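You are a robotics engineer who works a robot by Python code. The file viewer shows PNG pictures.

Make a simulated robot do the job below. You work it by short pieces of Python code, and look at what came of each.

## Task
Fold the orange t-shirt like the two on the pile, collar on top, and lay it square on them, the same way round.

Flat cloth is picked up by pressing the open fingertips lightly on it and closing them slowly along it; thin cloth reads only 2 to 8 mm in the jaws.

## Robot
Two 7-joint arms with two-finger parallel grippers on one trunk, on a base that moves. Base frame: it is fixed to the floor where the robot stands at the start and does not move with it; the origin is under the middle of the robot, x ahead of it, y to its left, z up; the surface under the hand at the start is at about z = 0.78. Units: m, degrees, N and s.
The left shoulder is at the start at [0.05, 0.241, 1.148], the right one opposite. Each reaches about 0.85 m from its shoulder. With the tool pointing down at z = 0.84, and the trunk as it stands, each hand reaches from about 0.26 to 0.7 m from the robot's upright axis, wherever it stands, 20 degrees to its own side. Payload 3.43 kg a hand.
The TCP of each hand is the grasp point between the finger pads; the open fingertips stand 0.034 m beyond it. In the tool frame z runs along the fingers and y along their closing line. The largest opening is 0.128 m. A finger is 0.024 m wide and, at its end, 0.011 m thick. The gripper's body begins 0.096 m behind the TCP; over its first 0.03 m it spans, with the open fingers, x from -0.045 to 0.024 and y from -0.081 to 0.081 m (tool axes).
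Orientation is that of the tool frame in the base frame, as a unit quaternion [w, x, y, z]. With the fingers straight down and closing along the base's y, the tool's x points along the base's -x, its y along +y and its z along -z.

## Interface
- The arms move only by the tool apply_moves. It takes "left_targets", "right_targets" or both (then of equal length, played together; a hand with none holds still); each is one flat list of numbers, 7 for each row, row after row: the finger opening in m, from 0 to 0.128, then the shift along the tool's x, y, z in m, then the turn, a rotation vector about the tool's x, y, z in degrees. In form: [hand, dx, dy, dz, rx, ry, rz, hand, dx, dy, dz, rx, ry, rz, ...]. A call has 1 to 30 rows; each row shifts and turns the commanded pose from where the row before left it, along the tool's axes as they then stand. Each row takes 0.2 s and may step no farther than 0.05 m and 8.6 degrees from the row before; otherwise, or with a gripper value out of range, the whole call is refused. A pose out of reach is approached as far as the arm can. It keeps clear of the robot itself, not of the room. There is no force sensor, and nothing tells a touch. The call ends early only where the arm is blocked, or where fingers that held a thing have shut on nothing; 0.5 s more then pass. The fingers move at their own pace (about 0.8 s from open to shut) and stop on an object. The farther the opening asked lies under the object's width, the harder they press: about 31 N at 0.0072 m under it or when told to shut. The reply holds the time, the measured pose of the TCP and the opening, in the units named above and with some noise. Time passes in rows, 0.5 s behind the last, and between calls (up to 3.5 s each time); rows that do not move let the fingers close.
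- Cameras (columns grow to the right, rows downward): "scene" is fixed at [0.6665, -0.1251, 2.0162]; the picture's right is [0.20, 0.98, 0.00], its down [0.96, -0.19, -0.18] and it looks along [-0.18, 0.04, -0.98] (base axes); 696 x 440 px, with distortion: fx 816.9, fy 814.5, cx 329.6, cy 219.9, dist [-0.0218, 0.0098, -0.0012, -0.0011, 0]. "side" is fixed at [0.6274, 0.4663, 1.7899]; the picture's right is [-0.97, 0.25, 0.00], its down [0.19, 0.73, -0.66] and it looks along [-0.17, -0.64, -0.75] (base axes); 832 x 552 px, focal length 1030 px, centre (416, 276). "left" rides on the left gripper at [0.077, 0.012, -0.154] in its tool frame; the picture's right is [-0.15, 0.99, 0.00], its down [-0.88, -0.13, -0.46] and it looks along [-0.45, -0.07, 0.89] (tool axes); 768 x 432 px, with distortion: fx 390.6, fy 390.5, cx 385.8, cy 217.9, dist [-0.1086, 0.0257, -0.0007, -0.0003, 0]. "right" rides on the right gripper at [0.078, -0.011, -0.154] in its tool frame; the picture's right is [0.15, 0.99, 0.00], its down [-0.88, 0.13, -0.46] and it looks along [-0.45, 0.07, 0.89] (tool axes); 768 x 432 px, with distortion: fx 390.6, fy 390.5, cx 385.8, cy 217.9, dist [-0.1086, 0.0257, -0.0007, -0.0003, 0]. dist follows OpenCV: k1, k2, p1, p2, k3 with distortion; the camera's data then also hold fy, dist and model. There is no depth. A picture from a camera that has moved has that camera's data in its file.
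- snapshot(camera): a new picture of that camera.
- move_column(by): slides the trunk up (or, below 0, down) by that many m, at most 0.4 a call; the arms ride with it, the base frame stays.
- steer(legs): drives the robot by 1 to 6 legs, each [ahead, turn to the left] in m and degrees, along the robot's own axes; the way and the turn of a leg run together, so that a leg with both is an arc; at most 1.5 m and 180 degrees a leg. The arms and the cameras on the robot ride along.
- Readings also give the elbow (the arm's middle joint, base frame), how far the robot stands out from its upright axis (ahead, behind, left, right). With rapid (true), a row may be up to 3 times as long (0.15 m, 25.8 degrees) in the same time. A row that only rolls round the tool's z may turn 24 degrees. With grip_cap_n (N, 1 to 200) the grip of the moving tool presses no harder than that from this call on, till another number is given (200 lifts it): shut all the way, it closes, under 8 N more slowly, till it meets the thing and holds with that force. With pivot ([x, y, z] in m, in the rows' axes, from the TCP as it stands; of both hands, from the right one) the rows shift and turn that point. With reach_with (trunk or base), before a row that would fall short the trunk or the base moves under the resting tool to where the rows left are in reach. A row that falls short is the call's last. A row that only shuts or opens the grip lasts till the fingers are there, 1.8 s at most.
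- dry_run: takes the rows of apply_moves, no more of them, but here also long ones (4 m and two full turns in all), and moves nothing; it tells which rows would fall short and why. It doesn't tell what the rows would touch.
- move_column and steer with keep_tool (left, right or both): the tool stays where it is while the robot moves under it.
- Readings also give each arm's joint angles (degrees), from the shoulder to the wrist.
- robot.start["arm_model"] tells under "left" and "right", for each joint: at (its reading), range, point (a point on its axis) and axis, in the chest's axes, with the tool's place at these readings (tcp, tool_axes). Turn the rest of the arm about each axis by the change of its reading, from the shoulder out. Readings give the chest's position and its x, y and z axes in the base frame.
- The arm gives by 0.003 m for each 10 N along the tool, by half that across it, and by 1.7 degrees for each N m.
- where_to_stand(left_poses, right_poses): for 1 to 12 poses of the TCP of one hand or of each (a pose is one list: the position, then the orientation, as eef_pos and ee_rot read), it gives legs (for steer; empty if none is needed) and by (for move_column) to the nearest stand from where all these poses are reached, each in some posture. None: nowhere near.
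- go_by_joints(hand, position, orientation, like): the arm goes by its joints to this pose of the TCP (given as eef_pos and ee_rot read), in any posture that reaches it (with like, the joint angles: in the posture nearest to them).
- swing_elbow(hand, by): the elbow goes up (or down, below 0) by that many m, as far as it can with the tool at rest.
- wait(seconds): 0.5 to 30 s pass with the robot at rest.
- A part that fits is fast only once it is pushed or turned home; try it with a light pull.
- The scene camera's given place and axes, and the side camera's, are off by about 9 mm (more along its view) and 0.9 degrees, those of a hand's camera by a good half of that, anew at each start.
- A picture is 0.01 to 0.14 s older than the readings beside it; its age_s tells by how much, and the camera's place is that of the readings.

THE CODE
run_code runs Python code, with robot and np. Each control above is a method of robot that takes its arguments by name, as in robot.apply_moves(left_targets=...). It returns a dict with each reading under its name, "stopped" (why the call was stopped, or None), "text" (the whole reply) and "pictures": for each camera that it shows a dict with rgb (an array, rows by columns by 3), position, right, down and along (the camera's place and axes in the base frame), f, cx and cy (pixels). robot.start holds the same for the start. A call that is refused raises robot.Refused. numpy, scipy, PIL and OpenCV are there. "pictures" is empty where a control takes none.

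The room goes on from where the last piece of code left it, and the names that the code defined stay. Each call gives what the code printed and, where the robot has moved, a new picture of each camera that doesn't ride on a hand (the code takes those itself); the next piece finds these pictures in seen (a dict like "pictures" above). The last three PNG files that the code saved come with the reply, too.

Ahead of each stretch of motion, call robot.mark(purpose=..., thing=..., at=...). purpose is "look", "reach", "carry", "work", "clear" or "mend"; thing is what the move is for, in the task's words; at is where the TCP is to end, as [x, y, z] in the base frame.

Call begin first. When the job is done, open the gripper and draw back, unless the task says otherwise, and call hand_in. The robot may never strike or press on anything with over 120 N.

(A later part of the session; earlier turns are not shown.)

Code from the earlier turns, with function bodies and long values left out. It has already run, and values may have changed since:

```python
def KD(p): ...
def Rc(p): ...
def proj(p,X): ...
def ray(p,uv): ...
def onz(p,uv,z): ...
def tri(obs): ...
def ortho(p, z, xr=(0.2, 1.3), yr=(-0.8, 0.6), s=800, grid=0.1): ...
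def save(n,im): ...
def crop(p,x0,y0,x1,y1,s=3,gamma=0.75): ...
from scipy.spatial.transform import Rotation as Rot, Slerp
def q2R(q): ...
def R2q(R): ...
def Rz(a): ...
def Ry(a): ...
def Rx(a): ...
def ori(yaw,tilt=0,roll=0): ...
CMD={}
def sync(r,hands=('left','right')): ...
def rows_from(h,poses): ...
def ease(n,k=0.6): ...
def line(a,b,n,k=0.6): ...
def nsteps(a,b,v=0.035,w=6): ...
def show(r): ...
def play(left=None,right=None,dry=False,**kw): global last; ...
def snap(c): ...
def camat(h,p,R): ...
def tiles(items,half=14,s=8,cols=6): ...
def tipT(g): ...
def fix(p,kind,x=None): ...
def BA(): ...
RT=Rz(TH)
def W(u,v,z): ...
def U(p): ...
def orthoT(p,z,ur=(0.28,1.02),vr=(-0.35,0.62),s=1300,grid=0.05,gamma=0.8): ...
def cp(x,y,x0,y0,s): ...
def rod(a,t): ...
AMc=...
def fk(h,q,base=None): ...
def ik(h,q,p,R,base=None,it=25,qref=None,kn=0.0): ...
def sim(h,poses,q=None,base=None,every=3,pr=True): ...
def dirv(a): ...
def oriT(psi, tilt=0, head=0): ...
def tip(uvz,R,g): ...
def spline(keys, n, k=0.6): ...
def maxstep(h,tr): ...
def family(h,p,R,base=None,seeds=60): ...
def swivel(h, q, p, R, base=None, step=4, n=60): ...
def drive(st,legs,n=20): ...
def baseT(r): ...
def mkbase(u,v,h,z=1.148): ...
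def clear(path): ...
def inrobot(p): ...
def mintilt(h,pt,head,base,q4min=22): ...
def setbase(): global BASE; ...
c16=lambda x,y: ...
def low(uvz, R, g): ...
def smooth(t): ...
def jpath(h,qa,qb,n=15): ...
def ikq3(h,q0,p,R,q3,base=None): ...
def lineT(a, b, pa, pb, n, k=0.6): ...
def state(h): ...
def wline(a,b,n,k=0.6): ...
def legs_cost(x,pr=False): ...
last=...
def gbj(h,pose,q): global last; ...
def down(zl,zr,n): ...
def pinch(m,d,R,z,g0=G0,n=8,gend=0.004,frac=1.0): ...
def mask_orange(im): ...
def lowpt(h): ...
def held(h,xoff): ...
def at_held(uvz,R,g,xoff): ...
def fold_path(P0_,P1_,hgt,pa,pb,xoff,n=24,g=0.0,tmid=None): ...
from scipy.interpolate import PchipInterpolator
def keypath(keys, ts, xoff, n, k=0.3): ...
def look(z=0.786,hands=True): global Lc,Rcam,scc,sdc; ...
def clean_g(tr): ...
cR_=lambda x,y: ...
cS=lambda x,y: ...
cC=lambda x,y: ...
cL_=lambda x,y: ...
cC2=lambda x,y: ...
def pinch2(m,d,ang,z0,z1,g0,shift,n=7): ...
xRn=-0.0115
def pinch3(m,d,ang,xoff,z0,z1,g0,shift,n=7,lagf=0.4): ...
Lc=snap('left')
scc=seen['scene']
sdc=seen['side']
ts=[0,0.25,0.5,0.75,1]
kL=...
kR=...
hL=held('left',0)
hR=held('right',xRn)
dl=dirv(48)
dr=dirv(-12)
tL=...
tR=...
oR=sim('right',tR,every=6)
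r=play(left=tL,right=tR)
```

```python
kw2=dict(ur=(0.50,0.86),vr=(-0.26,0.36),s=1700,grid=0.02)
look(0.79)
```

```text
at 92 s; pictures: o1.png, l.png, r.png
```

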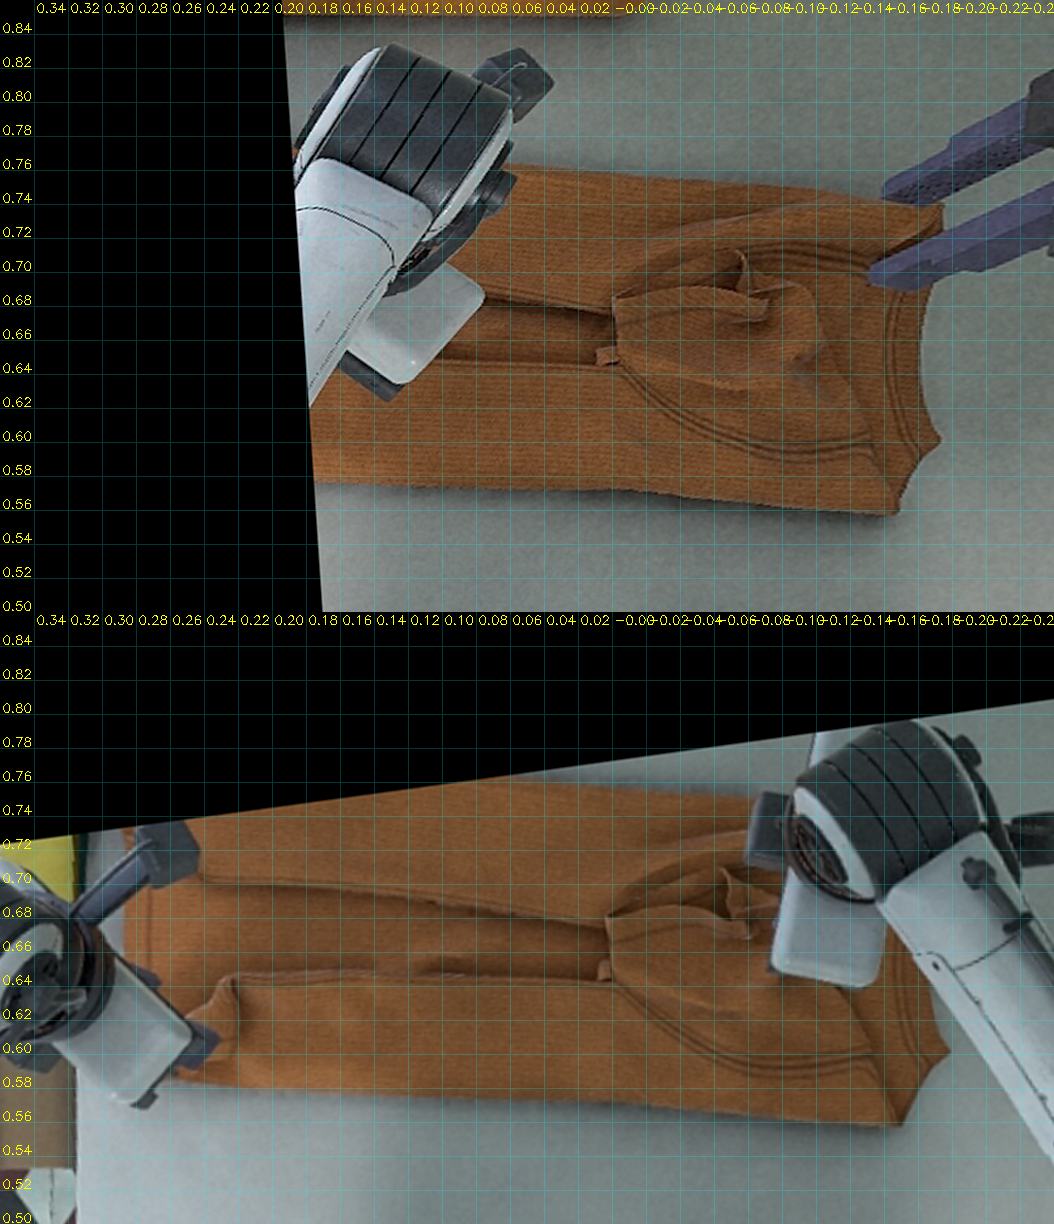

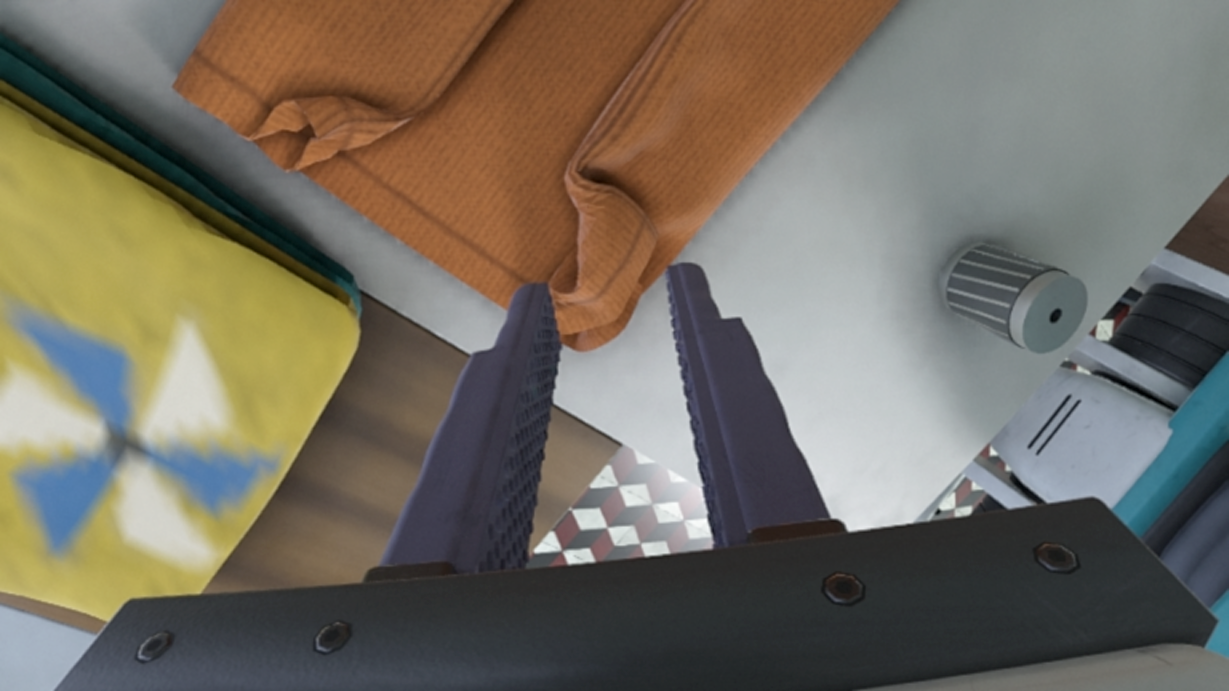

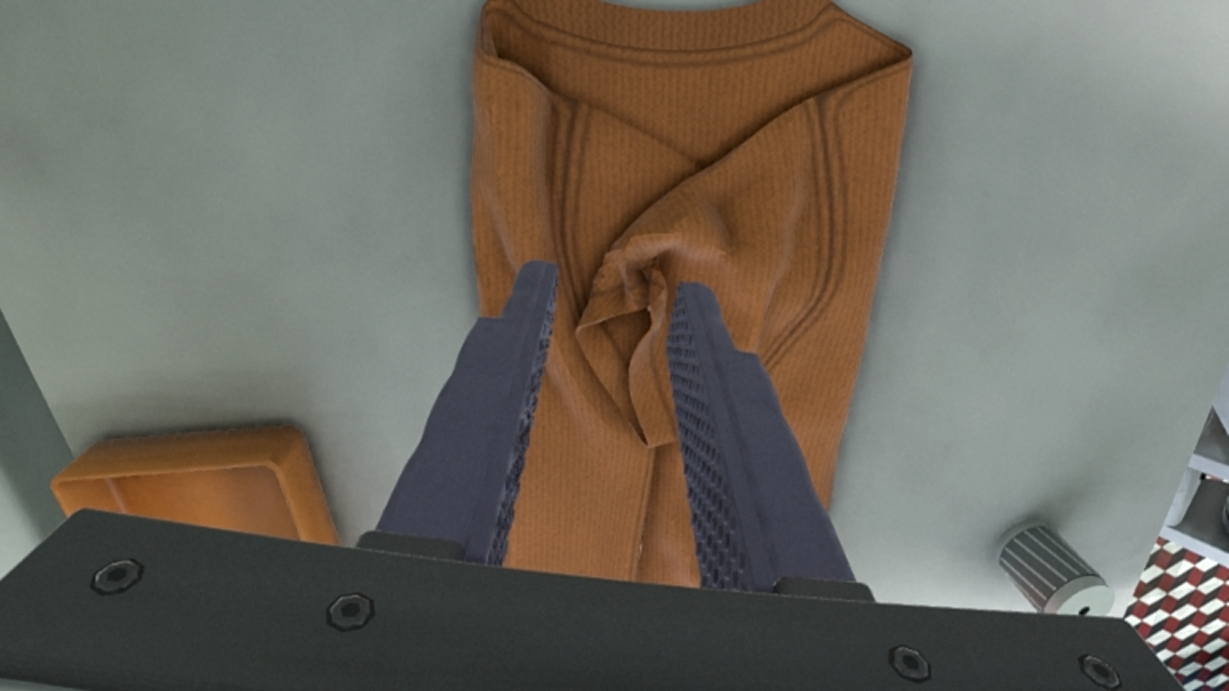

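```python
save('a.png',crop(sdc,0,0,832,552,1.5,0.85));save('b.png',crop(scc,0,0,696,440,1.8,0.85))
save('c.png',orthoT(fix(Lc,'left'),0.786,ur=(0.5,0.95),vr=(0.1,0.56),s=2200,grid=0.02))
print(last['text'])
print(AMc['left'][5],AMc['right'][5])
```

```text
t: 91.5
left_eef_pos: [0.678, 0.0423, 0.8953]
left_ee_rot: [0.106, 0.858, -0.5, -0.057]
left_finger_gap: 0.0363
left_joint angles: [94.4, 11.7, -104.3, 56.1, -65.0, 82.9, -8.8]
left_elbow: [0.534, 0.299, 1.166]
right_eef_pos: [0.6334, -0.3153, 0.9085]
right_ee_rot: [-0.045, -0.495, 0.868, 0.024]
right_finger_gap: 0.0359
right_joint angles: [91.0, 36.1, -92.6, 62.0, 93.0, -94.2, -44.2]
right_elbow: [0.363, -0.374, 1.15]
left joints allow a turn about the tool's z of: [160.0, -190.0]
right joints allow a turn about the tool's z of: [210.0, -120.0]
trunk travel left (down, up): [-0.319, 0.082]
robot x, y, heading: [0.132, 0.0856, -10.6]
stands out: [0.65, 0.28, 0.36, 0.47]
chest position: [0.1309, 0.0845, 1.1468]
chest axes: [[0.9829, -0.1839, -0.0002], [0.1839, 0.9829, 0.0], [0.0002, 0.0, 1.0]]
[[ -66.  170.]
 [ -23.  147.]
 [-147.  147.]
 [   2.  144.]
 [-164.  164.]
 [-115.  115.]
 [-172.  172.]] [[ -66.  170.]
 [ -23.  147.]
 [-147.  147.]
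 [   2.  144.]
 [-164.  164.]
 [-115.  115.]
 [-172.  172.]]
at 92 s; pictures: a.png, b.png, c.png
```

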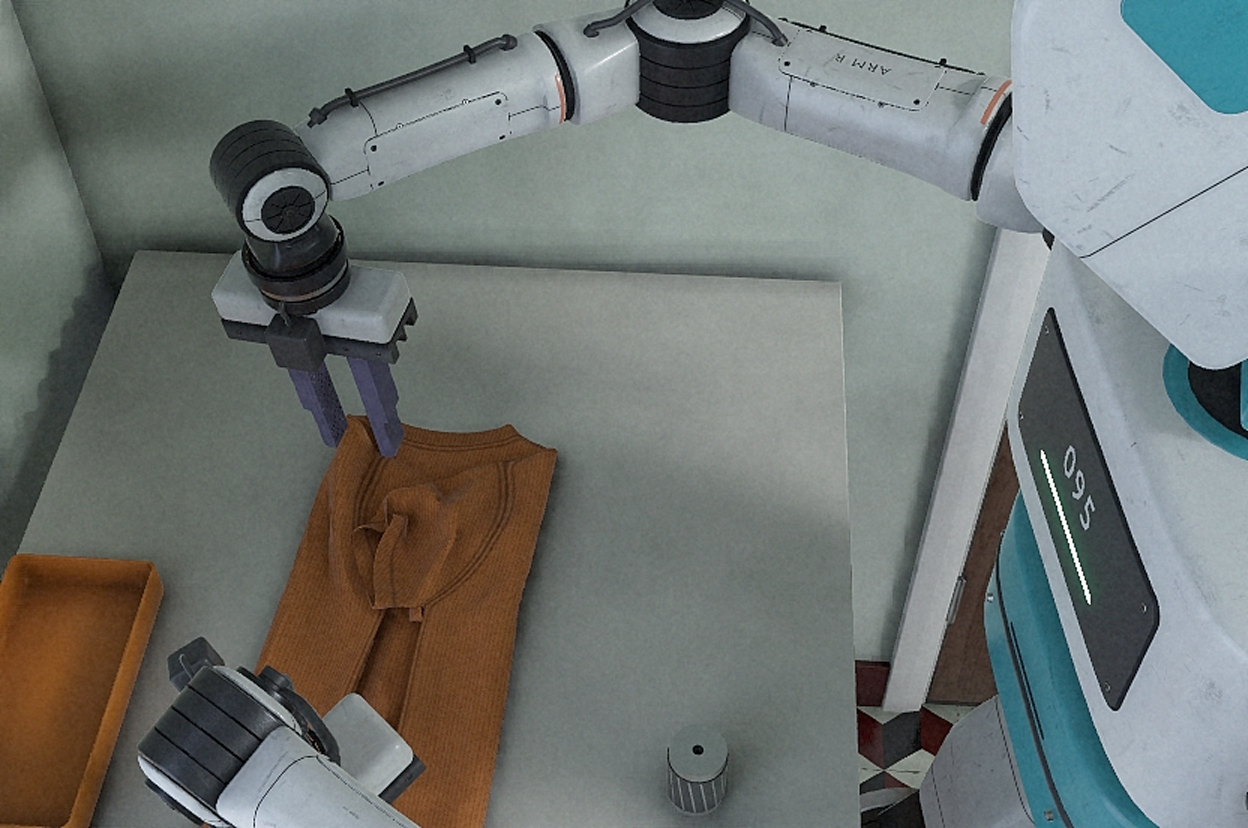

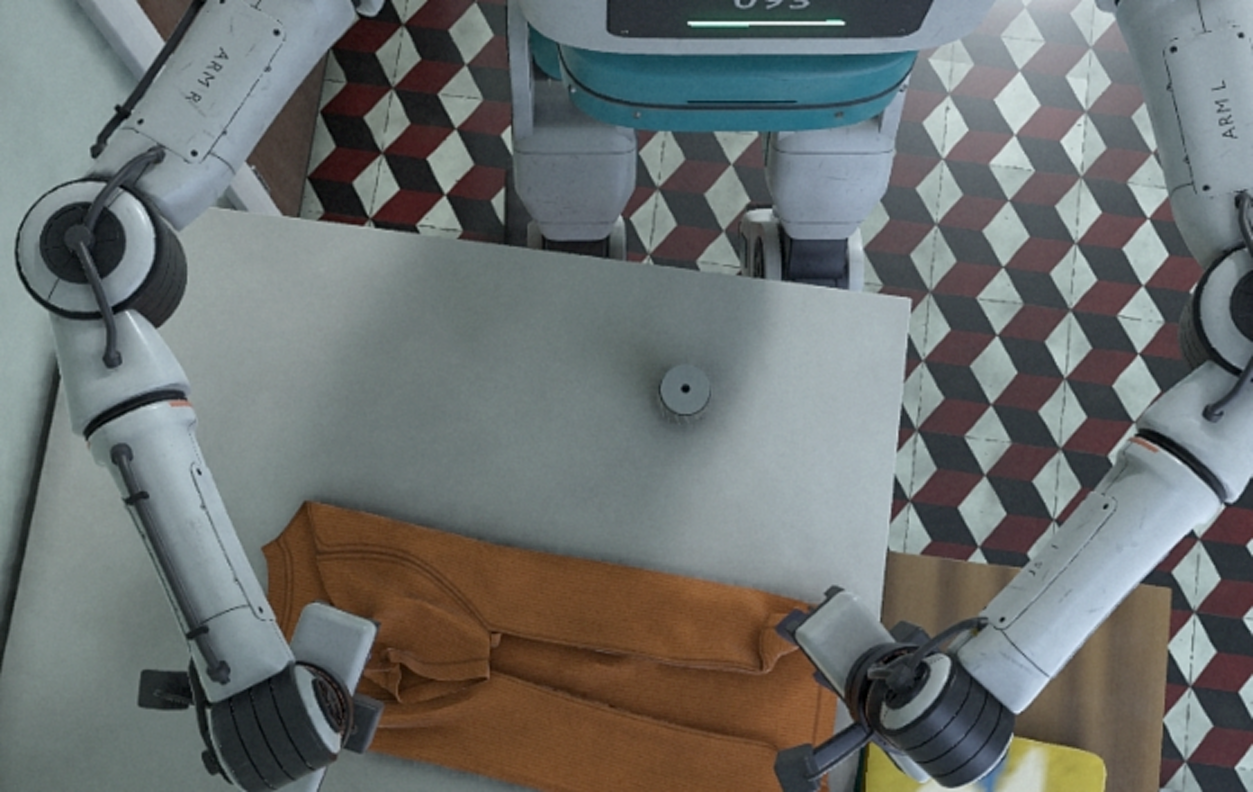

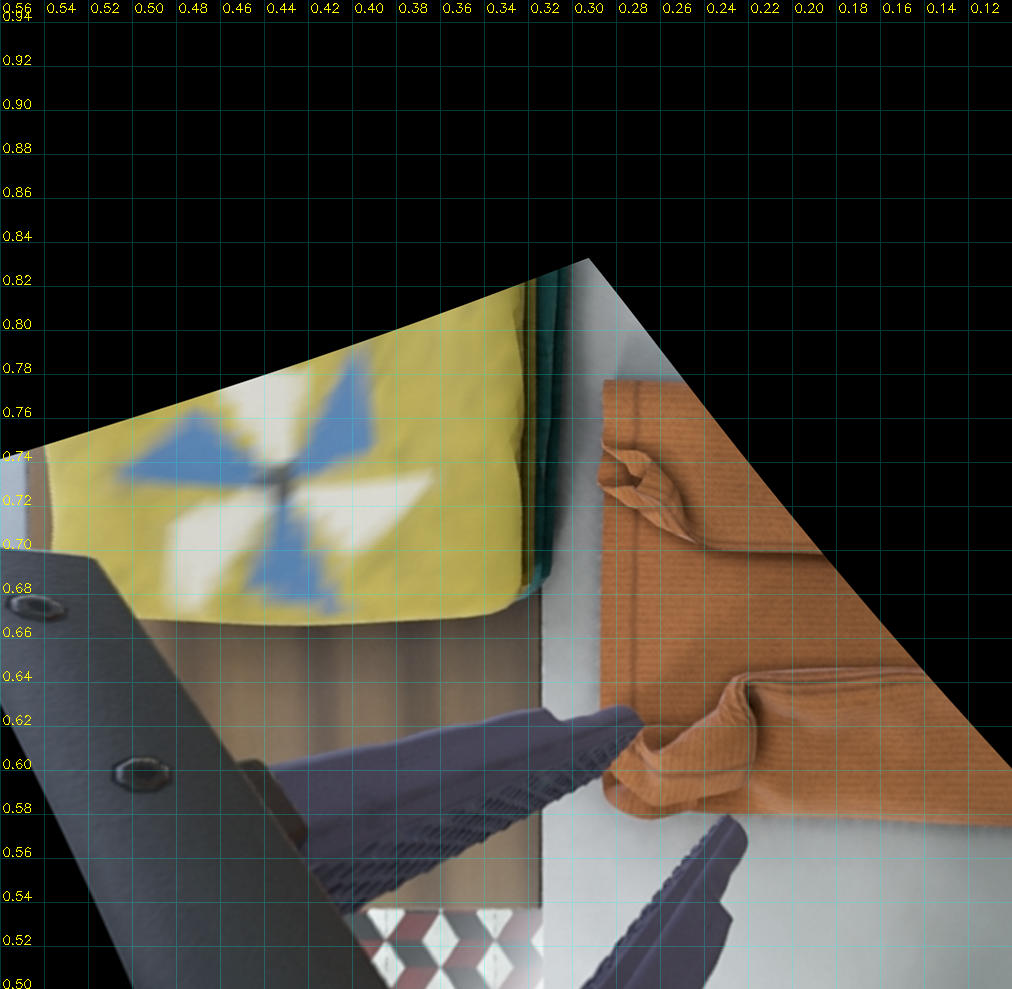

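```python
def boxpts(x0,x1,y0,y1,z0,z1,n=(3,7,3)):
    g=np.stack(np.meshgrid(np.linspace(x0,x1,n[0]),np.linspace(y0,y1,n[1]),np.linspace(z0,z1,n[2]),indexing='ij'),-1);return g.reshape(-1,3)
def armpts(h,o):
    q,e,PP,p,R=o;sy=1 if h=='left' else -1
    loc=[(boxpts(-0.012,0.012,-0.035,0.035,-0.09,0.03,(2,3,6)),0.002),(boxpts(-0.045,0.024,-0.081,0.081,-0.126,-0.096),0.002),(boxpts(-0.03,0.03,-0.075,0.075,-0.17,-0.126),0.003),
         (boxpts(0.06,0.10,sy*0.012-0.022,sy*0.012+0.022,-0.19,-0.15,(3,3,3)),0.003),(np.array([[0,0,-0.19],[0,0,-0.21],[0,0,-0.236]]),0.052)]
    X=[p+a@R.T for a,r in loc];r=[np.full(len(a),r) for a,r in loc]
    s=np.linspace(0,1,12)[:,None]
    X+=[PP[5]+(PP[3]-PP[5])*s,PP[3]+(PP[1]-PP[3])*s,PP[3][None]];r+=[np.full(12,0.042),np.full(12,0.048),np.array([0.06])]
    return np.vstack(X),np.concatenate(r)
from scipy.spatial.distance import cdist
def clear(ol,orr):
    out=[]
    for a,b in zip(ol,orr):
        A,ra=armpts('left',a);B,rb=armpts('right',b);out.append((cdist(A,B)-ra[:,None]-rb[None]).min())
    return np.array(out).round(3)
def wdist(h,pose,base=None):
    _,_,PP,_=fk(h,last[h+'_joint angles'],base);p,R,g=pose;return np.linalg.norm(p-0.236*R[:,2]-PP[1]).round(3)
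q,e,PP=ik('left',last['left_joint angles'],*CMD['left'][:2]);print(np.linalg.norm(PP[5]-CMD['left'][0]),np.linalg.norm(PP[3]-PP[1]),np.linalg.norm(PP[5]-PP[3]))
print(state('left'),state('right'))
for ang in [(200,22,20),(202,25,22),(205,25,25),(195,28,15),(210,24,30)]:
    print('R',ang,wdist('right',low([0.755,0.254,0.784],oriT(*ang),0.05)))
for ang in [(178,35,-2),(165,35,-15),(160,30,-20),(170,33,-20)]:
    print('L',ang,wdist('left',low([0.578,-0.125,0.81],oriT(*ang),0.05)))
```

```text
0.2360040355462225 0.3106743293947337 0.3006483062500789
(array([0.62304435, 0.24937661, 0.864     , 0.036     ]), (np.float64(138.0), np.float64(14.000000000000078), np.float64(-130.0))) (array([ 0.69733445, -0.09814804,  0.873637  ,  0.036     ]), (np.float64(78.0), np.float64(6.000000000000208), np.float64(-160.0)))
R (200, 22, 20) 0.603
R (202, 25, 22) 0.59
R (205, 25, 25) 0.589
R (195, 28, 15) 0.583
R (210, 24, 30) 0.592
L (178, 35, -2) 0.593
L (165, 35, -15) 0.569
L (160, 30, -20) 0.577
L (170, 33, -20) 0.567
at 92 s; pictures: none, as the robot has not moved
```

```python
def ikbest(h,pose,base,q0):
    q,e,PP=ik(h,q0,pose[0],pose[1],base,it=80);return (q,e,PP,pose[0],pose[1])
qL0=np.array(last['left_joint angles']);qR0=np.array(last['right_joint angles'])
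def through(h,keys,base,q0,n=14):
    a=CMD[h];out=[];q=q0
    for k in keys:
        o=sim(h,line(a,k,n,0),q=q,base=base,pr=False);q=o[-1][0];out.append(o[-1]);a=k
    return out
for hh,aR,aL,aRe,aLe in [(8,(202,26,22),(165,36,-15),(190,8,10),(165,35,-15)),(8,(202,26,22),(160,40,-20),(190,8,10),(165,35,-15)),(14,(200,21,20),(165,33,-15),(190,5,10),(160,36,-22)),(19,(200,17,20),(165,32,-15),(190,0,10),(160,38,-25)),(19,(195,18,15),(170,35,-10),(190,0,10),(160,38,-25))]:
    b=mkbase(0.098,0.123,hh)
    kR=[low([0.755,0.254,0.784],oriT(*aR),0.05),low([0.745,0.06,0.92],oriT((aR[0]+aRe[0])/2,(aR[1]+aRe[1])/2,15),0.0),low([0.733,-0.135,0.81],oriT(*aRe),0.0)]
    kL=[low([0.597,0.254,0.784],oriT(*aL),0.05),low([0.59,0.06,0.92],oriT(*aL),0.0),low([0.578,-0.125,0.81],oriT(*aLe),0.0)]
    oR=through('right',kR,b,qR0);oL=through('left',kL,b,qL0)
    print('h',hh,aR,aL,'clear',clear(oL,oR))
    for h,os_,ks in (('right',oR,kR),('left',oL,kL)):
        for o,k in zip(os_,ks): print('  ',h[0],wdist(h,k,b),o[0].round(0),'e %.3f'%o[1],'elb',U(o[2][3]).round(2),'wr',U(o[2][5]).round(2))
```

```text
h 8 (202, 26, 22) (165, 36, -15) clear [0.036 0.047 0.043]
   r 0.585 [  81.   -6. -100.   41.   74.  -56. -139.] e 0.000 elb [ 0.47 -0.02  1.1 ] wr [0.65 0.21 1.03]
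   r 0.522 [  97.   26.  -95.   70.   86.  -76. -142.] e 0.000 elb [ 0.48 -0.18  1.18] wr [0.68 0.04 1.18]
   r 0.532 [  87.   44.  -98.   67.   89.  -72. -158.] e 0.000 elb [ 0.44 -0.27  1.13] wr [ 0.71 -0.14  1.08]
   l 0.374 [  91.   30. -119.  112. -141.   52.   83.] e 0.000 elb [0.37 0.55 1.14] wr [0.45 0.29 1.01]
   l 0.428 [ 102.   -0. -101.   99. -116.   70.   84.] e 0.000 elb [0.42 0.39 1.21] wr [0.45 0.1  1.15]
   l 0.57 [  74.  -21.  -97.   64. -134.   83.   84.] e 0.240 elb [0.4  0.28 1.07] wr [ 0.48 -0.01  1.02]
h 8 (202, 26, 22) (160, 40, -20) clear [0.052 0.064 0.043]
   r 0.585 [  81.   -6. -100.   41.   74.  -56. -139.] e 0.000 elb [ 0.47 -0.02  1.1 ] wr [0.65 0.21 1.03]
   r 0.522 [  97.   26.  -95.   70.   86.  -76. -142.] e 0.000 elb [ 0.48 -0.18  1.18] wr [0.68 0.04 1.18]
   r 0.532 [  87.   44.  -98.   67.   89.  -72. -158.] e 0.000 elb [ 0.44 -0.27  1.13] wr [ 0.71 -0.14  1.08]
   l 0.365 [  87.   35. -116.  114. -148.   49.   79.] e 0.000 elb [0.35 0.57 1.12] wr [0.44 0.31 1.  ]
   l 0.409 [  98.    4. -100.  104. -125.   69.   82.] e 0.000 elb [0.42 0.41 1.19] wr [0.44 0.12 1.13]
   l 0.57 [  67.  -20.  -89.   64. -144.   87.   79.] e 0.243 elb [0.39 0.28 1.04] wr [ 0.48 -0.01  1.02]
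h 14 (200, 21, 20) (165, 33, -15) clear [0.043 0.05  0.059]
   r 0.58 [  82.    1.  -99.   44.   76.  -62. -137.] e 0.000 elb [ 0.5  -0.01  1.1 ] wr [0.67 0.22 1.04]
   r 0.515 [  97.   33.  -94.   73.   87.  -81. -141.] e 0.000 elb [ 0.5  -0.18  1.18] wr [0.7  0.05 1.19]
   r 0.521 [  86.   53.  -97.   71.   89.  -75. -157.] e 0.000 elb [ 0.46 -0.28  1.13] wr [ 0.72 -0.14  1.08]
   l 0.406 [  95.   20. -120.  104. -130.   47.   77.] e 0.000 elb [0.35 0.53 1.16] wr [0.46 0.29 1.02]
   l 0.459 [ 105.   -8. -103.   90. -108.   64.   77.] e 0.000 elb [0.39 0.38 1.22] wr [0.46 0.1  1.15]
   l 0.573 [  67.  -20.  -93.   65. -141.   83.   75.] e 0.304 elb [0.37 0.31 1.03] wr [0.48 0.03 1.01]
h 19 (200, 17, 20) (165, 32, -15) clear [0.053 0.057 0.073]
   r 0.575 [  82.    8.  -97.   47.   78.  -66. -138.] e 0.000 elb [ 0.52 -0.01  1.1 ] wr [0.69 0.23 1.05]
   r 0.515 [  96.   39.  -93.   73.   89.  -86. -142.] e 0.000 elb [ 0.52 -0.17  1.17] wr [0.72 0.05 1.19]
   r 0.516 [  86.   59.  -97.   72.   91.  -80. -158.] e 0.000 elb [ 0.47 -0.27  1.13] wr [ 0.73 -0.14  1.08]
   l 0.429 [  96.   13. -121.   98. -124.   44.   73.] e 0.000 elb [0.34 0.51 1.17] wr [0.47 0.29 1.02]
   l 0.48 [ 107.  -14. -104.   84. -103.   61.   72.] e 0.000 elb [0.37 0.37 1.23] wr [0.46 0.09 1.16]
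   l 0.575 [  56.  -21.  -84.   67. -154.   85.   66.] e 0.319 elb [0.33 0.32 0.99] wr [0.47 0.05 1.  ]
h 19 (195, 18, 15) (170, 35, -10) clear [0.057 0.063 0.074]
   r 0.573 [  83.    8.  -98.   48.   77.  -66. -131.] e 0.000 elb [ 0.52 -0.01  1.11] wr [0.68 0.24 1.04]
   r 0.513 [  96.   39.  -93.   74.   89.  -85. -139.] e 0.000 elb [ 0.52 -0.18  1.18] wr [0.72 0.05 1.19]
   r 0.516 [  86.   59.  -97.   72.   91.  -80. -158.] e 0.000 elb [ 0.47 -0.27  1.13] wr [ 0.73 -0.14  1.08]
   l 0.42 [  95.   12. -121.  101. -132.   47.   84.] e 0.000 elb [0.34 0.51 1.17] wr [0.45 0.28 1.01]
   l 0.473 [ 106.  -15. -103.   86. -109.   64.   81.] e 0.000 elb [0.37 0.37 1.22] wr [0.45 0.09 1.15]
   l 0.575 [  60.  -21.  -88.   67. -148.   87.   72.] e 0.359 elb [0.34 0.33 1.01] wr [0.47 0.05 1.  ]
at 92 s; pictures: none, as the robot has not moved
```

```python
def oriP(yaw,phi,sig,c):
    return RT@Rz(yaw)@Rot.from_rotvec([np.radians(phi),0,0]).as_matrix()@RT.T@oriT(180 if c>0 else 0,sig,0)
def pairpath(keys,ts,n,cL,cR,k=0.3,depth=0.0):
    # keys: [u,v,z,yaw,phi,sigL,sigR,halfwidth,g]; point = mid between the two fingertips
    f=PchipInterpolator(ts,np.array(keys,float));L=[];Rr=[]
    for s in np.clip(ease(n,k),0,1):
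        x=f(s);w=dirv(x[3])
        L.append(at_held(x[:3]-w*x[7],oriP(x[3],x[4],x[5],cL),max(0,x[8]),0));Rr.append(at_held(x[:3]+w*x[7],oriP(x[3],x[4],x[6],cR),max(0,x[8]),0))
    return L,Rr
def firstpose(key,cL,cR):
    L,Rr=pairpath([key,key],[0,1],1,cL,cR);return L[0],Rr[0]
for hh,cL,sL,sR in [(23,1,22,0),(23,-1,5,0),(20,-1,8,3)]:
    b=mkbase(0.098,0.123,hh)
    keys=[[0.668,0.11,0.79,-3,-18,sL,sR,0.074,0],[0.66,0.13,0.93,-8,0,sL,sR,0.074,0],[0.69,0.22,1.08,-30,30,sL,sR,0.074,0],[0.79,0.35,1.10,-68,60,sL-3,sR-3,0.074,0],[0.885,0.412,1.08,-90,72,sL-6,sR-6,0.074,0],[0.80,0.412,0.94,-90,68,sL-6,sR-6,0.074,0],[0.69,0.412,0.835,-90,58,sL-6,sR-6,0.074,0]]
    L,Rr=pairpath(keys,[0,0.13,0.3,0.5,0.7,0.85,1],40,cL,1,0)
    l0,r0=firstpose(keys[0],cL,1)
    if cL>0: ol=through('left',[l0],b,qL0)
    else: ol=through('left',[tip([0.6,0.2,0.86],oriT(70,10,0),0),l0],b,qL0)
    orr=through('right',[r0],b,qR0)
    print('=== h',hh,'cL',cL)
    a=sim('left',L,q=ol[-1][0],base=b,every=4);c=sim('right',Rr,q=orr[-1][0],base=b,every=4)
    print(clear(a,c)[::3],max(wdist('left',x,b) for x in L),max(wdist('right',x,b) for x in Rr))
```

```text
9 tcp [0.735 0.409 1.117] q [ 131.    1. -136.   82. -114.   41. -168.] elb [0.28 0.45 1.34] wr [0.53 0.34 1.22] ERR 0.024
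l 20 tcp [0.751 0.422 1.116] q [ 128.    3. -136.   80. -121.   37. -168.] elb [0.28 0.47 1.33] wr [0.54 0.36 1.21] ERR 0.024
l 21 tcp [0.77  0.436 1.113] q [ 124.    5. -136.   76. -127.   33. -168.] elb [0.29 0.48 1.31] wr [0.55 0.38 1.2 ] ERR 0.026
l 22 tcp [0.79  0.449 1.111] q [ 124.    1. -145.   69. -124.   21. -168.] elb [0.3  0.46 1.31] wr [0.57 0.41 1.2 ] ERR 0.011
l 23 tcp [0.809 0.461 1.107] q [ 120.    1. -145.   63. -129.   16. -168.] elb [0.31 0.47 1.29] wr [0.59 0.43 1.19] ERR 0.011
l 24 tcp [0.826 0.471 1.104] q [ 116.    2. -145.   56. -132.   11. -168.] elb [0.31 0.47 1.27] wr [0.6  0.45 1.18] ERR 0.011
l 25 tcp [0.84  0.479 1.1  ] q [ 112.    1. -145.   49. -135.    6. -168.] elb [0.32 0.47 1.25] wr [0.61 0.47 1.17] ERR 0.012
l 26 tcp [0.849 0.484 1.095] q [ 109.    1. -145.   44. -136.    3. -168.] elb [0.33 0.47 1.24] wr [0.62 0.48 1.16] ERR 0.013
l 27 tcp [0.853 0.485 1.091] q [ 108.    0. -145.   42. -137.    1. -168.] elb [0.33 0.47 1.23] wr [0.62 0.48 1.16] ERR 0.012
l 28 tcp [0.849 0.485 1.08 ] q [ 108.    0. -145.   43. -137.    2. -168.] elb [0.33 0.47 1.23] wr [0.62 0.48 1.15] ERR 0.006
l 31 tcp [0.804 0.485 1.004] q [ 100.   13. -126.   60. -159.   15. -168.] elb [0.31 0.53 1.19] wr [0.58 0.48 1.08] 
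l 32 tcp [0.786 0.485 0.976] q [ 100.   15. -127.   64. -159.   17. -168.] elb [0.3  0.54 1.19] wr [0.57 0.48 1.07] ERR 0.012
l 33 tcp [0.768 0.485 0.953] q [ 100.   17. -127.   68. -159.   19. -168.] elb [0.3  0.55 1.19] wr [0.56 0.48 1.06] ERR 0.021
l 34 tcp [0.752 0.485 0.934] q [  99.   18. -128.   71. -159.   20. -168.] elb [0.29 0.56 1.18] wr [0.55 0.48 1.05] ERR 0.027
l 35 tcp [0.735 0.485 0.916] q [  99.   20. -129.   74. -159.   22. -168.] elb [0.29 0.56 1.18] wr [0.53 0.48 1.04] ERR 0.032
l 36 tcp [0.718 0.485 0.898] q [  99.   21. -129.   78. -159.   23. -168.] elb [0.28 0.57 1.18] wr [0.52 0.48 1.03] ERR 0.035
l 37 tcp [0.7   0.485 0.882] q [  99.   23. -130.   81. -159.   25. -168.] elb [0.28 0.57 1.18] wr [0.51 0.48 1.02] ERR 0.036
l 38 tcp [0.681 0.485 0.867] q [  99.   24. -131.   85. -159.   26. -168.] elb [0.27 0.58 1.18] wr [0.49 0.48 1.01] ERR 0.037
l 39 tcp [0.661 0.485 0.853] q [  99.   26. -132.   88. -159.   27. -168.] elb [0.26 0.59 1.18] wr [0.48 0.48 1.  ] ERR 0.036
r 3 tcp [0.734 0.118 0.934] q [  94.   30.  -93.   62.   91.  -95. -119.] elb [ 0.55 -0.1   1.16] wr [0.74 0.14 1.17] 
r 7 tcp [0.736 0.133 1.039] q [ 100.   38.  -84.   68.   97.  -93. -110.] elb [ 0.54 -0.14  1.2 ] wr [0.72 0.09 1.27] 
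r 11 tcp [0.746 0.168 1.109] q [103.  42. -79.  78.  95. -81. -90.] elb [ 0.53 -0.17  1.2 ] wr [0.69 0.07 1.31] 
r 15 tcp [0.764 0.216 1.118] q [101.  43. -82.  91.  75. -65. -56.] elb [ 0.53 -0.17  1.2 ] wr [0.64 0.1  1.28] 
r 19 tcp [0.791 0.269 1.117] q [ 99.  32. -87.  90.  46. -66. -23.] elb [ 0.54 -0.11  1.19] wr [0.61 0.18 1.23] 
r 23 tcp [0.829 0.311 1.107] q [ 96.  17. -91.  74.  30. -70.  -9.] elb [ 0.54 -0.03  1.18] wr [0.61 0.26 1.19] 
r 27 tcp [0.853 0.334 1.09 ] q [ 94.   7. -94.  58.  24. -69.  -4.] elb [0.53 0.03 1.17] wr [0.63 0.31 1.16] 
r 31 tcp [0.804 0.334 1.004] q [ 87.   9. -97.  69.  18. -76.   6.] elb [0.53 0.02 1.13] wr [0.58 0.31 1.08] 
r 35 tcp [0.736 0.334 0.915] q [  79.    8. -100.   78.   15.  -83.   14.] elb [0.53 0.02 1.09] wr [0.52 0.31 1.01] 
r 39 tcp [0.661 0.334 0.853] q [  73.    6. -101.   84.   17.  -89.   19.] elb [0.52 0.02 1.05] wr [0.46 0.31 0.98] 
[0.04  0.046 0.058 0.064 0.064 0.064 0.064 0.064 0.064 0.064 0.064 0.064
 0.064 0.064] 0.59 0.569
=== h 20 cL -1
l 3 tcp [0.582 0.134 0.934] q [ 100.  -11. -100.   66.  -80.   75. -129.] elb [0.37 0.39 1.2 ] wr [0.55 0.16 1.17] 
l 7 tcp [0.589 0.172 1.039] q [ 113.  -15.  -98.   60.  -78.   91. -142.] elb [0.35 0.36 1.26] wr [0.54 0.13 1.27] 
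l 11 tcp [0.613 0.245 1.109] q [ 121.  -10. -100.   66.  -86.   93. -160.] elb [0.33 0.39 1.3 ] wr [0.53 0.16 1.31] 
l 15 tcp [0.665 0.332 1.118] q [ 139.   -3. -130.   82.  -85.   60. -170.] elb [0.27 0.41 1.37] wr [0.52 0.26 1.29] ERR 0.045
l 16 tcp [0.682 0.355 1.118] q [ 137.    3. -129.   85.  -96.   57. -170.] elb [0.27 0.44 1.37] wr [0.52 0.29 1.28] ERR 0.063
l 17 tcp [0.7   0.376 1.118] q [ 140.   -3. -141.   86.  -94.   42. -170.] elb [0.27 0.41 1.38] wr [0.52 0.3  1.25] ERR 0.009
l 18 tcp [0.718 0.395 1.118] q [ 137.    1. -141.   86. -103.   39. -170.] elb [0.27 0.43 1.36] wr [0.53 0.33 1.24] ERR 0.007
l 19 tcp [0.734 0.41  1.117] q [ 134.    4. -141.   84. -111.   35. -170.] elb [0.28 0.45 1.35] wr [0.53 0.35 1.23] ERR 0.007
l 20 tcp [0.751 0.424 1.115] q [ 131.    6. -141.   82. -117.   32. -170.] elb [0.28 0.47 1.34] wr [0.54 0.38 1.22] ERR 0.008
l 21 tcp [0.77  0.438 1.113] q [ 128.    8. -141.   78. -124.   27. -170.] elb [0.29 0.48 1.32] wr [0.56 0.4  1.21] ERR 0.009
l 22 tcp [0.789 0.451 1.111] q [ 124.    9. -141.   73. -129.   22. -170.] elb [0.3  0.49 1.31] wr [0.57 0.42 1.2 ] ERR 0.009
l 23 tcp [0.809 0.463 1.107] q [ 120.   10. -141.   67. -134.   16. -170.] elb [0.31 0.5  1.29] wr [0.59 0.45 1.19] ERR 0.009
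l 24 tcp [0.826 0.473 1.104] q [ 116.    9. -141.   60. -137.   10. -170.] elb [0.32 0.5  1.27] wr [0.6  0.47 1.18] ERR 0.009
l 25 tcp [0.84 0.48 1.1 ] q [ 113.    9. -141.   54. -139.    5. -170.] elb [0.32 0.5  1.25] wr [0.61 0.48 1.17] ERR 0.009
l 26 tcp [0.849 0.485 1.095] q [ 110.    8. -141.   49. -140.    2. -170.] elb [0.33 0.5  1.24] wr [0.62 0.49 1.16] ERR 0.009
l 27 tcp [0.853 0.487 1.091] q [ 109.    7. -141.   46. -141.    0. -170.] elb [0.33 0.49 1.23] wr [0.62 0.5  1.16] ERR 0.008
l 31 tcp [0.804 0.487 1.004] q [ 103.   18. -130.   62. -156.   11. -168.] elb [0.31 0.54 1.2 ] wr [0.59 0.49 1.09] ERR 0.013
l 32 tcp [0.786 0.487 0.976] q [ 103.   19. -130.   66. -156.   13. -168.] elb [0.31 0.55 1.2 ] wr [0.58 0.49 1.08] ERR 0.026
l 33 tcp [0.768 0.487 0.953] q [ 103.   21. -131.   70. -156.   15. -168.] elb [0.3  0.56 1.2 ] wr [0.56 0.49 1.07] ERR 0.035
l 34 tcp [0.752 0.487 0.934] q [ 102.   22. -131.   73. -156.   16. -168.] elb [0.3  0.56 1.2 ] wr [0.55 0.49 1.06] ERR 0.042
l 35 tcp [0.735 0.487 0.916] q [ 102.   24. -132.   76. -156.   18. -168.] elb [0.29 0.57 1.2 ] wr [0.54 0.49 1.05] ERR 0.046
l 36 tcp [0.718 0.487 0.898] q [ 102.   25. -133.   80. -156.   19. -168.] elb [0.29 0.57 1.2 ] wr [0.53 0.49 1.04] ERR 0.050
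l 37 tcp [0.7   0.487 0.882] q [ 103.   26. -134.   83. -156.   20. -168.] elb [0.28 0.58 1.2 ] wr [0.52 0.49 1.03] ERR 0.051
l 38 tcp [0.681 0.487 0.867] q [ 103.   28. -135.   86. -156.   22. -168.] elb [0.28 0.59 1.2 ] wr [0.5  0.49 1.02] ERR 0.052
l 39 tcp [0.661 0.487 0.853] q [ 103.   29. -136.   89. -156.   23. -168.] elb [0.27 0.59 1.2 ] wr [0.49 0.49 1.01] ERR 0.052
r 3 tcp [0.732 0.118 0.934] q [  94.   26.  -93.   62.   89.  -93. -118.] elb [ 0.54 -0.1   1.17] wr [0.72 0.14 1.17] 
r 7 tcp [0.735 0.134 1.039] q [ 100.   33.  -85.   68.   95.  -91. -109.] elb [ 0.53 -0.14  1.2 ] wr [0.71 0.09 1.27] 
r 11 tcp [0.744 0.169 1.109] q [103.  38. -80.  77.  93. -80. -88.] elb [ 0.52 -0.16  1.21] wr [0.67 0.07 1.31] 
r 15 tcp [0.763 0.218 1.118] q [102.  37. -83.  89.  72. -65. -54.] elb [ 0.52 -0.16  1.2 ] wr [0.63 0.11 1.28] 
r 19 tcp [0.79  0.27  1.117] q [100.  25. -89.  86.  45. -67. -22.] elb [ 0.53 -0.1   1.2 ] wr [0.6  0.19 1.23] 
r 23 tcp [0.828 0.313 1.107] q [ 97.  10. -93.  67.  31. -70.  -9.] elb [ 0.53 -0.01  1.19] wr [0.61 0.28 1.2 ] 
r 27 tcp [0.853 0.336 1.09 ] q [ 94.  -2. -95.  48.  26. -67.  -5.] elb [0.51 0.05 1.17] wr [0.63 0.32 1.16] 
r 31 tcp [0.804 0.336 1.004] q [ 87.   1. -99.  61.  21. -75.   5.] elb [0.51 0.04 1.13] wr [0.58 0.32 1.08] 
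r 35 tcp [0.735 0.336 0.916] q [  80.    0. -102.   70.   18.  -82.   14.] elb [0.51 0.03 1.09] wr [0.52 0.32 1.01] 
r 39 tcp [0.661 0.336 0.853] q [  74.   -1. -102.   77.   20.  -88.   19.] elb [0.5  0.04 1.06] wr [0.46 0.32 0.98] 
[0.039 0.046 0.058 0.063 0.063 0.063 0.064 0.064 0.064 0.064 0.064 0.064
 0.064 0.064] 0.581 0.574
at 92 s; pictures: none, as the robot has not moved
```

```python
def rep(h,os_,idx):
    for i in idx:
        q,e,PP,p,R=os_[i];print(' ',h[0],i,'tip',U(p+0.034*R[:,2]).round(3),'q',q.round(0),'elb',U(PP[3]).round(2),'wr',U(PP[5]).round(2),'ERR %.3f'%e if e>1e-3 else '')
for hh,cL,sL,sR in [(20,1,22,3),(18,1,22,3)]:
    b=mkbase(0.098,0.123,hh)
    keys=[[0.668,0.11,0.79,-3,-18,sL,sR,0.074,0],[0.66,0.13,0.93,-8,0,sL,sR,0.074,0],[0.69,0.22,1.08,-30,30,sL,sR,0.074,0],[0.79,0.35,1.10,-68,60,sL-3,sR-3,0.074,0],[0.885,0.412,1.08,-90,72,sL-6,sR-6,0.074,0],[0.80,0.412,0.94,-90,68,sL-6,sR-6,0.074,0],[0.69,0.412,0.835,-90,58,sL-6,sR-6,0.074,0]]
    L,Rr=pairpath(keys,[0,0.13,0.3,0.5,0.7,0.85,1],40,cL,1,0)
    l0,r0=firstpose(keys[0],cL,1)
    ol=through('left',[l0],b,qL0);orr=through('right',[r0],b,qR0)
    print('=== h',hh,'cL',cL)
    a=sim('left',[l0]+L,q=ol[-1][0],base=b,pr=False);c=sim('right',[r0]+Rr,q=orr[-1][0],base=b,pr=False)
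    rep('left',a,range(0,41,4));rep('right',c,[0,12,28,40])
    print(clear(a,c)[::4],max(wdist('left',x,b) for x in L),max(wdist('right',x,b) for x in Rr))
```

```text
=== h 20 cL 1
  l 0 tip [0.594 0.114 0.79 ] q [  96.   -6. -120.   83.  -98.   36.   78.] elb [0.37 0.43 1.17] wr [0.5  0.2  1.03] 
  l 4 tip [0.587 0.131 0.9  ] q [ 111.   -8. -112.   86.  -86.   54.   69.] elb [0.35 0.41 1.25] wr [0.49 0.16 1.15] 
  l 8 tip [0.595 0.178 1.006] q [ 123.   -7. -107.   83.  -79.   70.   51.] elb [0.33 0.4  1.31] wr [0.48 0.15 1.25] 
  l 12 tip [0.626 0.257 1.08 ] q [ 130.    1. -108.   87.  -85.   73.   29.] elb [0.29 0.43 1.34] wr [0.48 0.2  1.3 ] 
  l 16 tip [0.686 0.345 1.095] q [ 129.   14. -116.   95. -104.   57.   11.] elb [0.27 0.5  1.33] wr [0.48 0.3  1.27] 
  l 20 tip [0.762 0.419 1.1  ] q [ 122.   23. -122.   87. -118.   32.   -8.] elb [0.26 0.55 1.29] wr [0.52 0.42 1.23] 
  l 24 tip [0.84  0.465 1.095] q [ 105.   22. -113.   59.  -75.   14.  -77.] elb [0.3  0.56 1.22] wr [0.59 0.51 1.19] 
  l 28 tip [0.885 0.486 1.08 ] q [  89.    8.  -76.   20.  -55.   33. -137.] elb [0.34 0.5  1.15] wr [0.64 0.56 1.16] 
  l 32 tip [0.836 0.486 0.992] q [  81.   25.  -86.   51.  -61.   18. -122.] elb [0.29 0.57 1.11] wr [0.59 0.56 1.08] 
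  l 36 tip [0.766 0.486 0.901] q [  80.   36. -100.   69.  -66.    7. -110.] elb [0.25 0.61 1.1 ] wr [0.53 0.56 1.01] 
  l 40 tip [0.69  0.486 0.835] q [  91.   40. -126.   83.  -63.   -4. -100.] elb [0.23 0.63 1.14] wr [0.47 0.56 0.97] 
  r 0 tip [0.742 0.106 0.79 ] q [  84.   12. -101.   42.   82.  -90. -126.] elb [ 0.53 -0.02  1.11] wr [0.73 0.19 1.05] 
  r 12 tip [0.754 0.183 1.08 ] q [103.  38. -80.  77.  93. -80. -88.] elb [ 0.52 -0.16  1.21] wr [0.67 0.07 1.31] 
  r 28 tip [0.885 0.338 1.08 ] q [ 94.  -2. -95.  48.  26. -67.  -5.] elb [0.51 0.05 1.17] wr [0.63 0.32 1.16] 
  r 40 tip [0.69  0.338 0.835] q [  74.   -1. -102.   77.   20.  -88.   19.] elb [0.5  0.04 1.06] wr [0.46 0.32 0.98] 
[0.033 0.045 0.058 0.059 0.059 0.06  0.061 0.061 0.061 0.061 0.061] 0.607 0.574
=== h 18 cL 1
  l 0 tip [0.594 0.114 0.79 ] q [  96.   -3. -120.   86. -100.   37.   81.] elb [0.37 0.43 1.17] wr [0.5  0.2  1.03] 
  l 4 tip [0.587 0.131 0.9  ] q [ 112.   -5. -112.   88.  -87.   55.   71.] elb [0.36 0.41 1.25] wr [0.49 0.16 1.15] 
  l 8 tip [0.595 0.178 1.006] q [ 123.   -5. -107.   85.  -80.   71.   52.] elb [0.33 0.41 1.31] wr [0.48 0.15 1.25] 
  l 12 tip [0.626 0.257 1.08 ] q [ 130.    3. -109.   89.  -86.   74.   30.] elb [0.3  0.44 1.34] wr [0.48 0.2  1.3 ] 
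  l 16 tip [0.686 0.345 1.095] q [ 129.   16. -117.   97. -105.   59.   12.] elb [0.28 0.51 1.33] wr [0.48 0.3  1.27] 
  l 20 tip [0.762 0.419 1.1  ] q [ 122.   26. -123.   89. -120.   33.   -7.] elb [0.27 0.56 1.29] wr [0.52 0.42 1.23] 
  l 24 tip [0.84  0.465 1.095] q [ 109.   25. -118.   62.  -76.   12.  -72.] elb [0.3  0.56 1.23] wr [0.59 0.51 1.19] 
  l 28 tip [0.885 0.486 1.08 ] q [  88.   16.  -80.   30.  -57.   29. -130.] elb [0.34 0.52 1.14] wr [0.64 0.56 1.16] 
  l 32 tip [0.836 0.486 0.992] q [  82.   29.  -89.   55.  -62.   16. -119.] elb [0.29 0.58 1.11] wr [0.59 0.56 1.08] 
  l 36 tip [0.766 0.486 0.901] q [  82.   39. -104.   72.  -66.    4. -107.] elb [0.25 0.62 1.11] wr [0.53 0.56 1.01] 
  l 40 tip [0.69  0.486 0.835] q [  93.   43. -129.   85.  -61.   -6. -101.] elb [0.24 0.63 1.15] wr [0.47 0.56 0.97] 
  r 0 tip [0.742 0.106 0.79 ] q [  83.    7. -102.   36.   82.  -90. -129.] elb [ 0.52 -0.01  1.11] wr [0.73 0.19 1.05] 
  r 12 tip [0.754 0.183 1.08 ] q [103.  34. -80.  74.  93. -80. -89.] elb [ 0.52 -0.16  1.21] wr [0.67 0.07 1.31] 
  r 28 tip [0.885 0.338 1.08 ] q [ 94.  -6. -96.  43.  26. -65.  -6.] elb [0.49 0.06 1.17] wr [0.63 0.32 1.16] 
  r 40 tip [0.69  0.338 0.835] q [  75.   -3. -103.   75.   20.  -87.   18.] elb [0.49 0.04 1.06] wr [0.46 0.32 0.98] 
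[0.028 0.043 0.057 0.059 0.059 0.06  0.061 0.061 0.061 0.061 0.061] 0.599 0.582
at 92 s; pictures: none, as the robot has not moved
```

```python
aR=(202,26,22);aL=(165,36,-15)
G0=0.054
hR=low([0.752,0.250,0.832],oriT(*aR),G0);hL=low([0.599,0.252,0.832],oriT(*aL),G0)
n=18
trR=spline([CMD['right'],tip([0.72,0.05,0.885],oriT(130,13,25),0.044),tip([0.745,0.19,0.868],oriT(180,22,24),0.051),hR],n,0.35)
trL=line(CMD['left'],hL,n,0.6)
# left is a little ahead, so that it makes room
sl=Slerp([0,1],Rot.from_matrix([CMD['left'][1],hL[1]]))
ss=1-(1-ease(n,0.8))**1.6
trL=[(CMD['left'][0]+(hL[0]-CMD['left'][0])*s,sl(min(s,1)).as_matrix(),0.036+(G0-0.036)*s) for s in ss]
print(maxstep('left',trL),maxstep('right',trR))
a=sim('left',trL,pr=False);c=sim('right',trR,pr=False);rep('left',a,[5,11,17]);rep('right',c,[2,5,8,11,14,17]);print(clear(a,c))
play(left=trL,right=trR,dry=True);
```

```text
(np.float64(0.005), np.float64(4.7)) (np.float64(0.023), np.float64(8.5))
  l 5 tip [0.618 0.248 0.852] q [  99.   25. -109.   86.  -79.   60.   18.] elb [0.38 0.52 1.19] wr [0.58 0.31 1.11] 
  l 11 tip [0.61  0.249 0.841] q [ 101.   31. -118.  111. -120.   49.   69.] elb [0.36 0.55 1.19] wr [0.48 0.3  1.07] 
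  l 17 tip [0.608 0.25  0.839] q [  99.   31. -118.  115. -132.   53.   80.] elb [0.36 0.55 1.18] wr [0.45 0.29 1.06] 
  r 2 tip [ 0.704 -0.054  0.88 ] q [ 91.  35. -92.  69.  90. -90. -52.] elb [ 0.47 -0.23  1.15] wr [ 0.7  -0.05  1.15] 
  r 5 tip [0.713 0.005 0.884] q [ 91.  33. -92.  75.  87. -83. -64.] elb [ 0.47 -0.22  1.15] wr [ 0.68 -0.    1.15] 
  r 8 tip [0.724 0.074 0.884] q [ 91.  27. -92.  76.  83. -77. -81.] elb [ 0.48 -0.19  1.15] wr [0.66 0.05 1.15] 
  r 11 tip [0.736 0.143 0.877] q [  90.   17.  -94.   70.   79.  -72. -101.] elb [ 0.49 -0.14  1.15] wr [0.65 0.11 1.13] 
  r 14 tip [0.749 0.206 0.863] q [  89.    7.  -95.   61.   77.  -67. -121.] elb [ 0.49 -0.09  1.14] wr [0.65 0.16 1.11] 
  r 17 tip [0.762 0.254 0.837] q [  86.   -3.  -98.   48.   75.  -61. -138.] elb [ 0.48 -0.03  1.12] wr [0.65 0.21 1.08] 
[0.22  0.209 0.198 0.186 0.172 0.155 0.139 0.123 0.105 0.091 0.08  0.072
 0.067 0.058 0.049 0.044 0.039 0.032]
every row is in reach
at 92 s; pictures: scene, side
```

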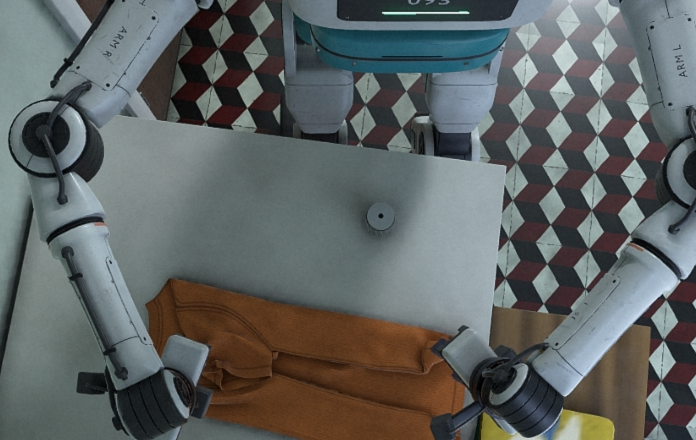

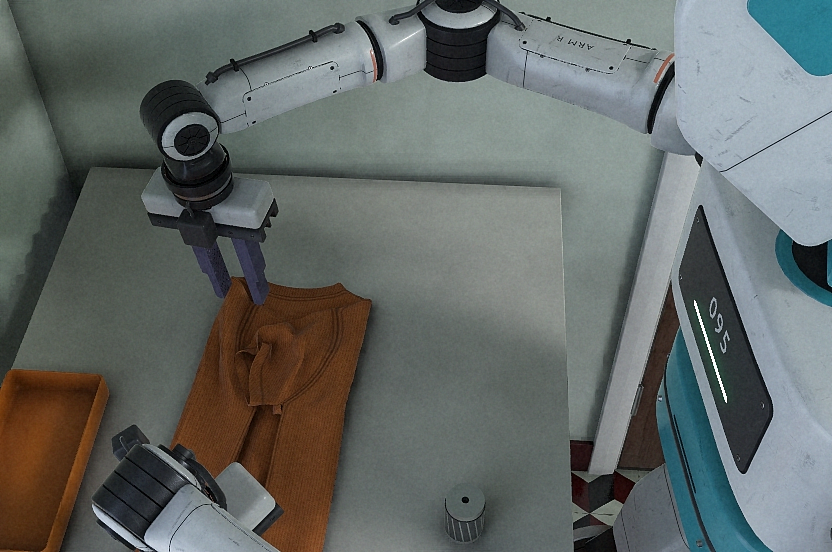

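```python
aR=(203,25.5,23);aL=(162,39,-18)
hR=low([0.752,0.250,0.832],oriT(*aR),G0);hL=low([0.598,0.252,0.832],oriT(*aL),G0)
trR=spline([CMD['right'],tip([0.72,0.05,0.885],oriT(130,13,25),0.044),tip([0.745,0.19,0.868],oriT(180,22,24),0.051),hR],n,0.3)
sl=Slerp([0,1],Rot.from_matrix([CMD['left'][1],hL[1]]))
trL=[(CMD['left'][0]+(hL[0]-CMD['left'][0])*s,sl(min(s,1)).as_matrix(),0.036+(G0-0.036)*s) for s in ss]
print(maxstep('left',trL),maxstep('right',trR))
a=sim('left',trL,pr=False);c=sim('right',trR,pr=False);print(clear(a,c)[-4:])
r=play(left=trL,right=trR,dry=True)
if 'every row' in r['text'] and maxstep('right',trR)[1]<8.6:
    robot.mark(purpose='reach',thing='hem corners of the orange t-shirt',at=[float(x) for x in hR[0]])
    play(left=trL,right=trR)
    Lc=snap('left');Rcam=snap('right')
    save('l.png',crop(Lc,0,0,768,432,1.6,0.85));save('r.png',crop(Rcam,0,0,768,432,1.6,0.8))
```

```text
(np.float64(0.005), np.float64(4.7)) (np.float64(0.023), np.float64(8.4))
[0.061 0.055 0.054 0.048]
every row is in reach
t 95.7 stopped None base [0.132, 0.0856, -10.6] chest [0.1307, 0.0845, 1.1481]
  left [0.6381 0.0551 0.8647] err mm [ 1.  -0.4 -1. ] deg [ 0.3 -0.1 -0.3] gap 0.0533 q [94.6, 34.6, -114.9, 116.7, -138.1, 52.7, 77.4] elb [0.515, 0.422, 1.161]
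  right [ 0.7884 -0.0039  0.8683] err mm [ 0.2 -0.7  0.7] deg [ 0.2  0.1 -0. ] gap 0.0551 q [85.2, -2.8, -96.0, 46.7, 74.6, -62.1, -140.3] elb [0.444, -0.184, 1.12]
at 96 s; pictures: scene, side, l.png, r.png
```

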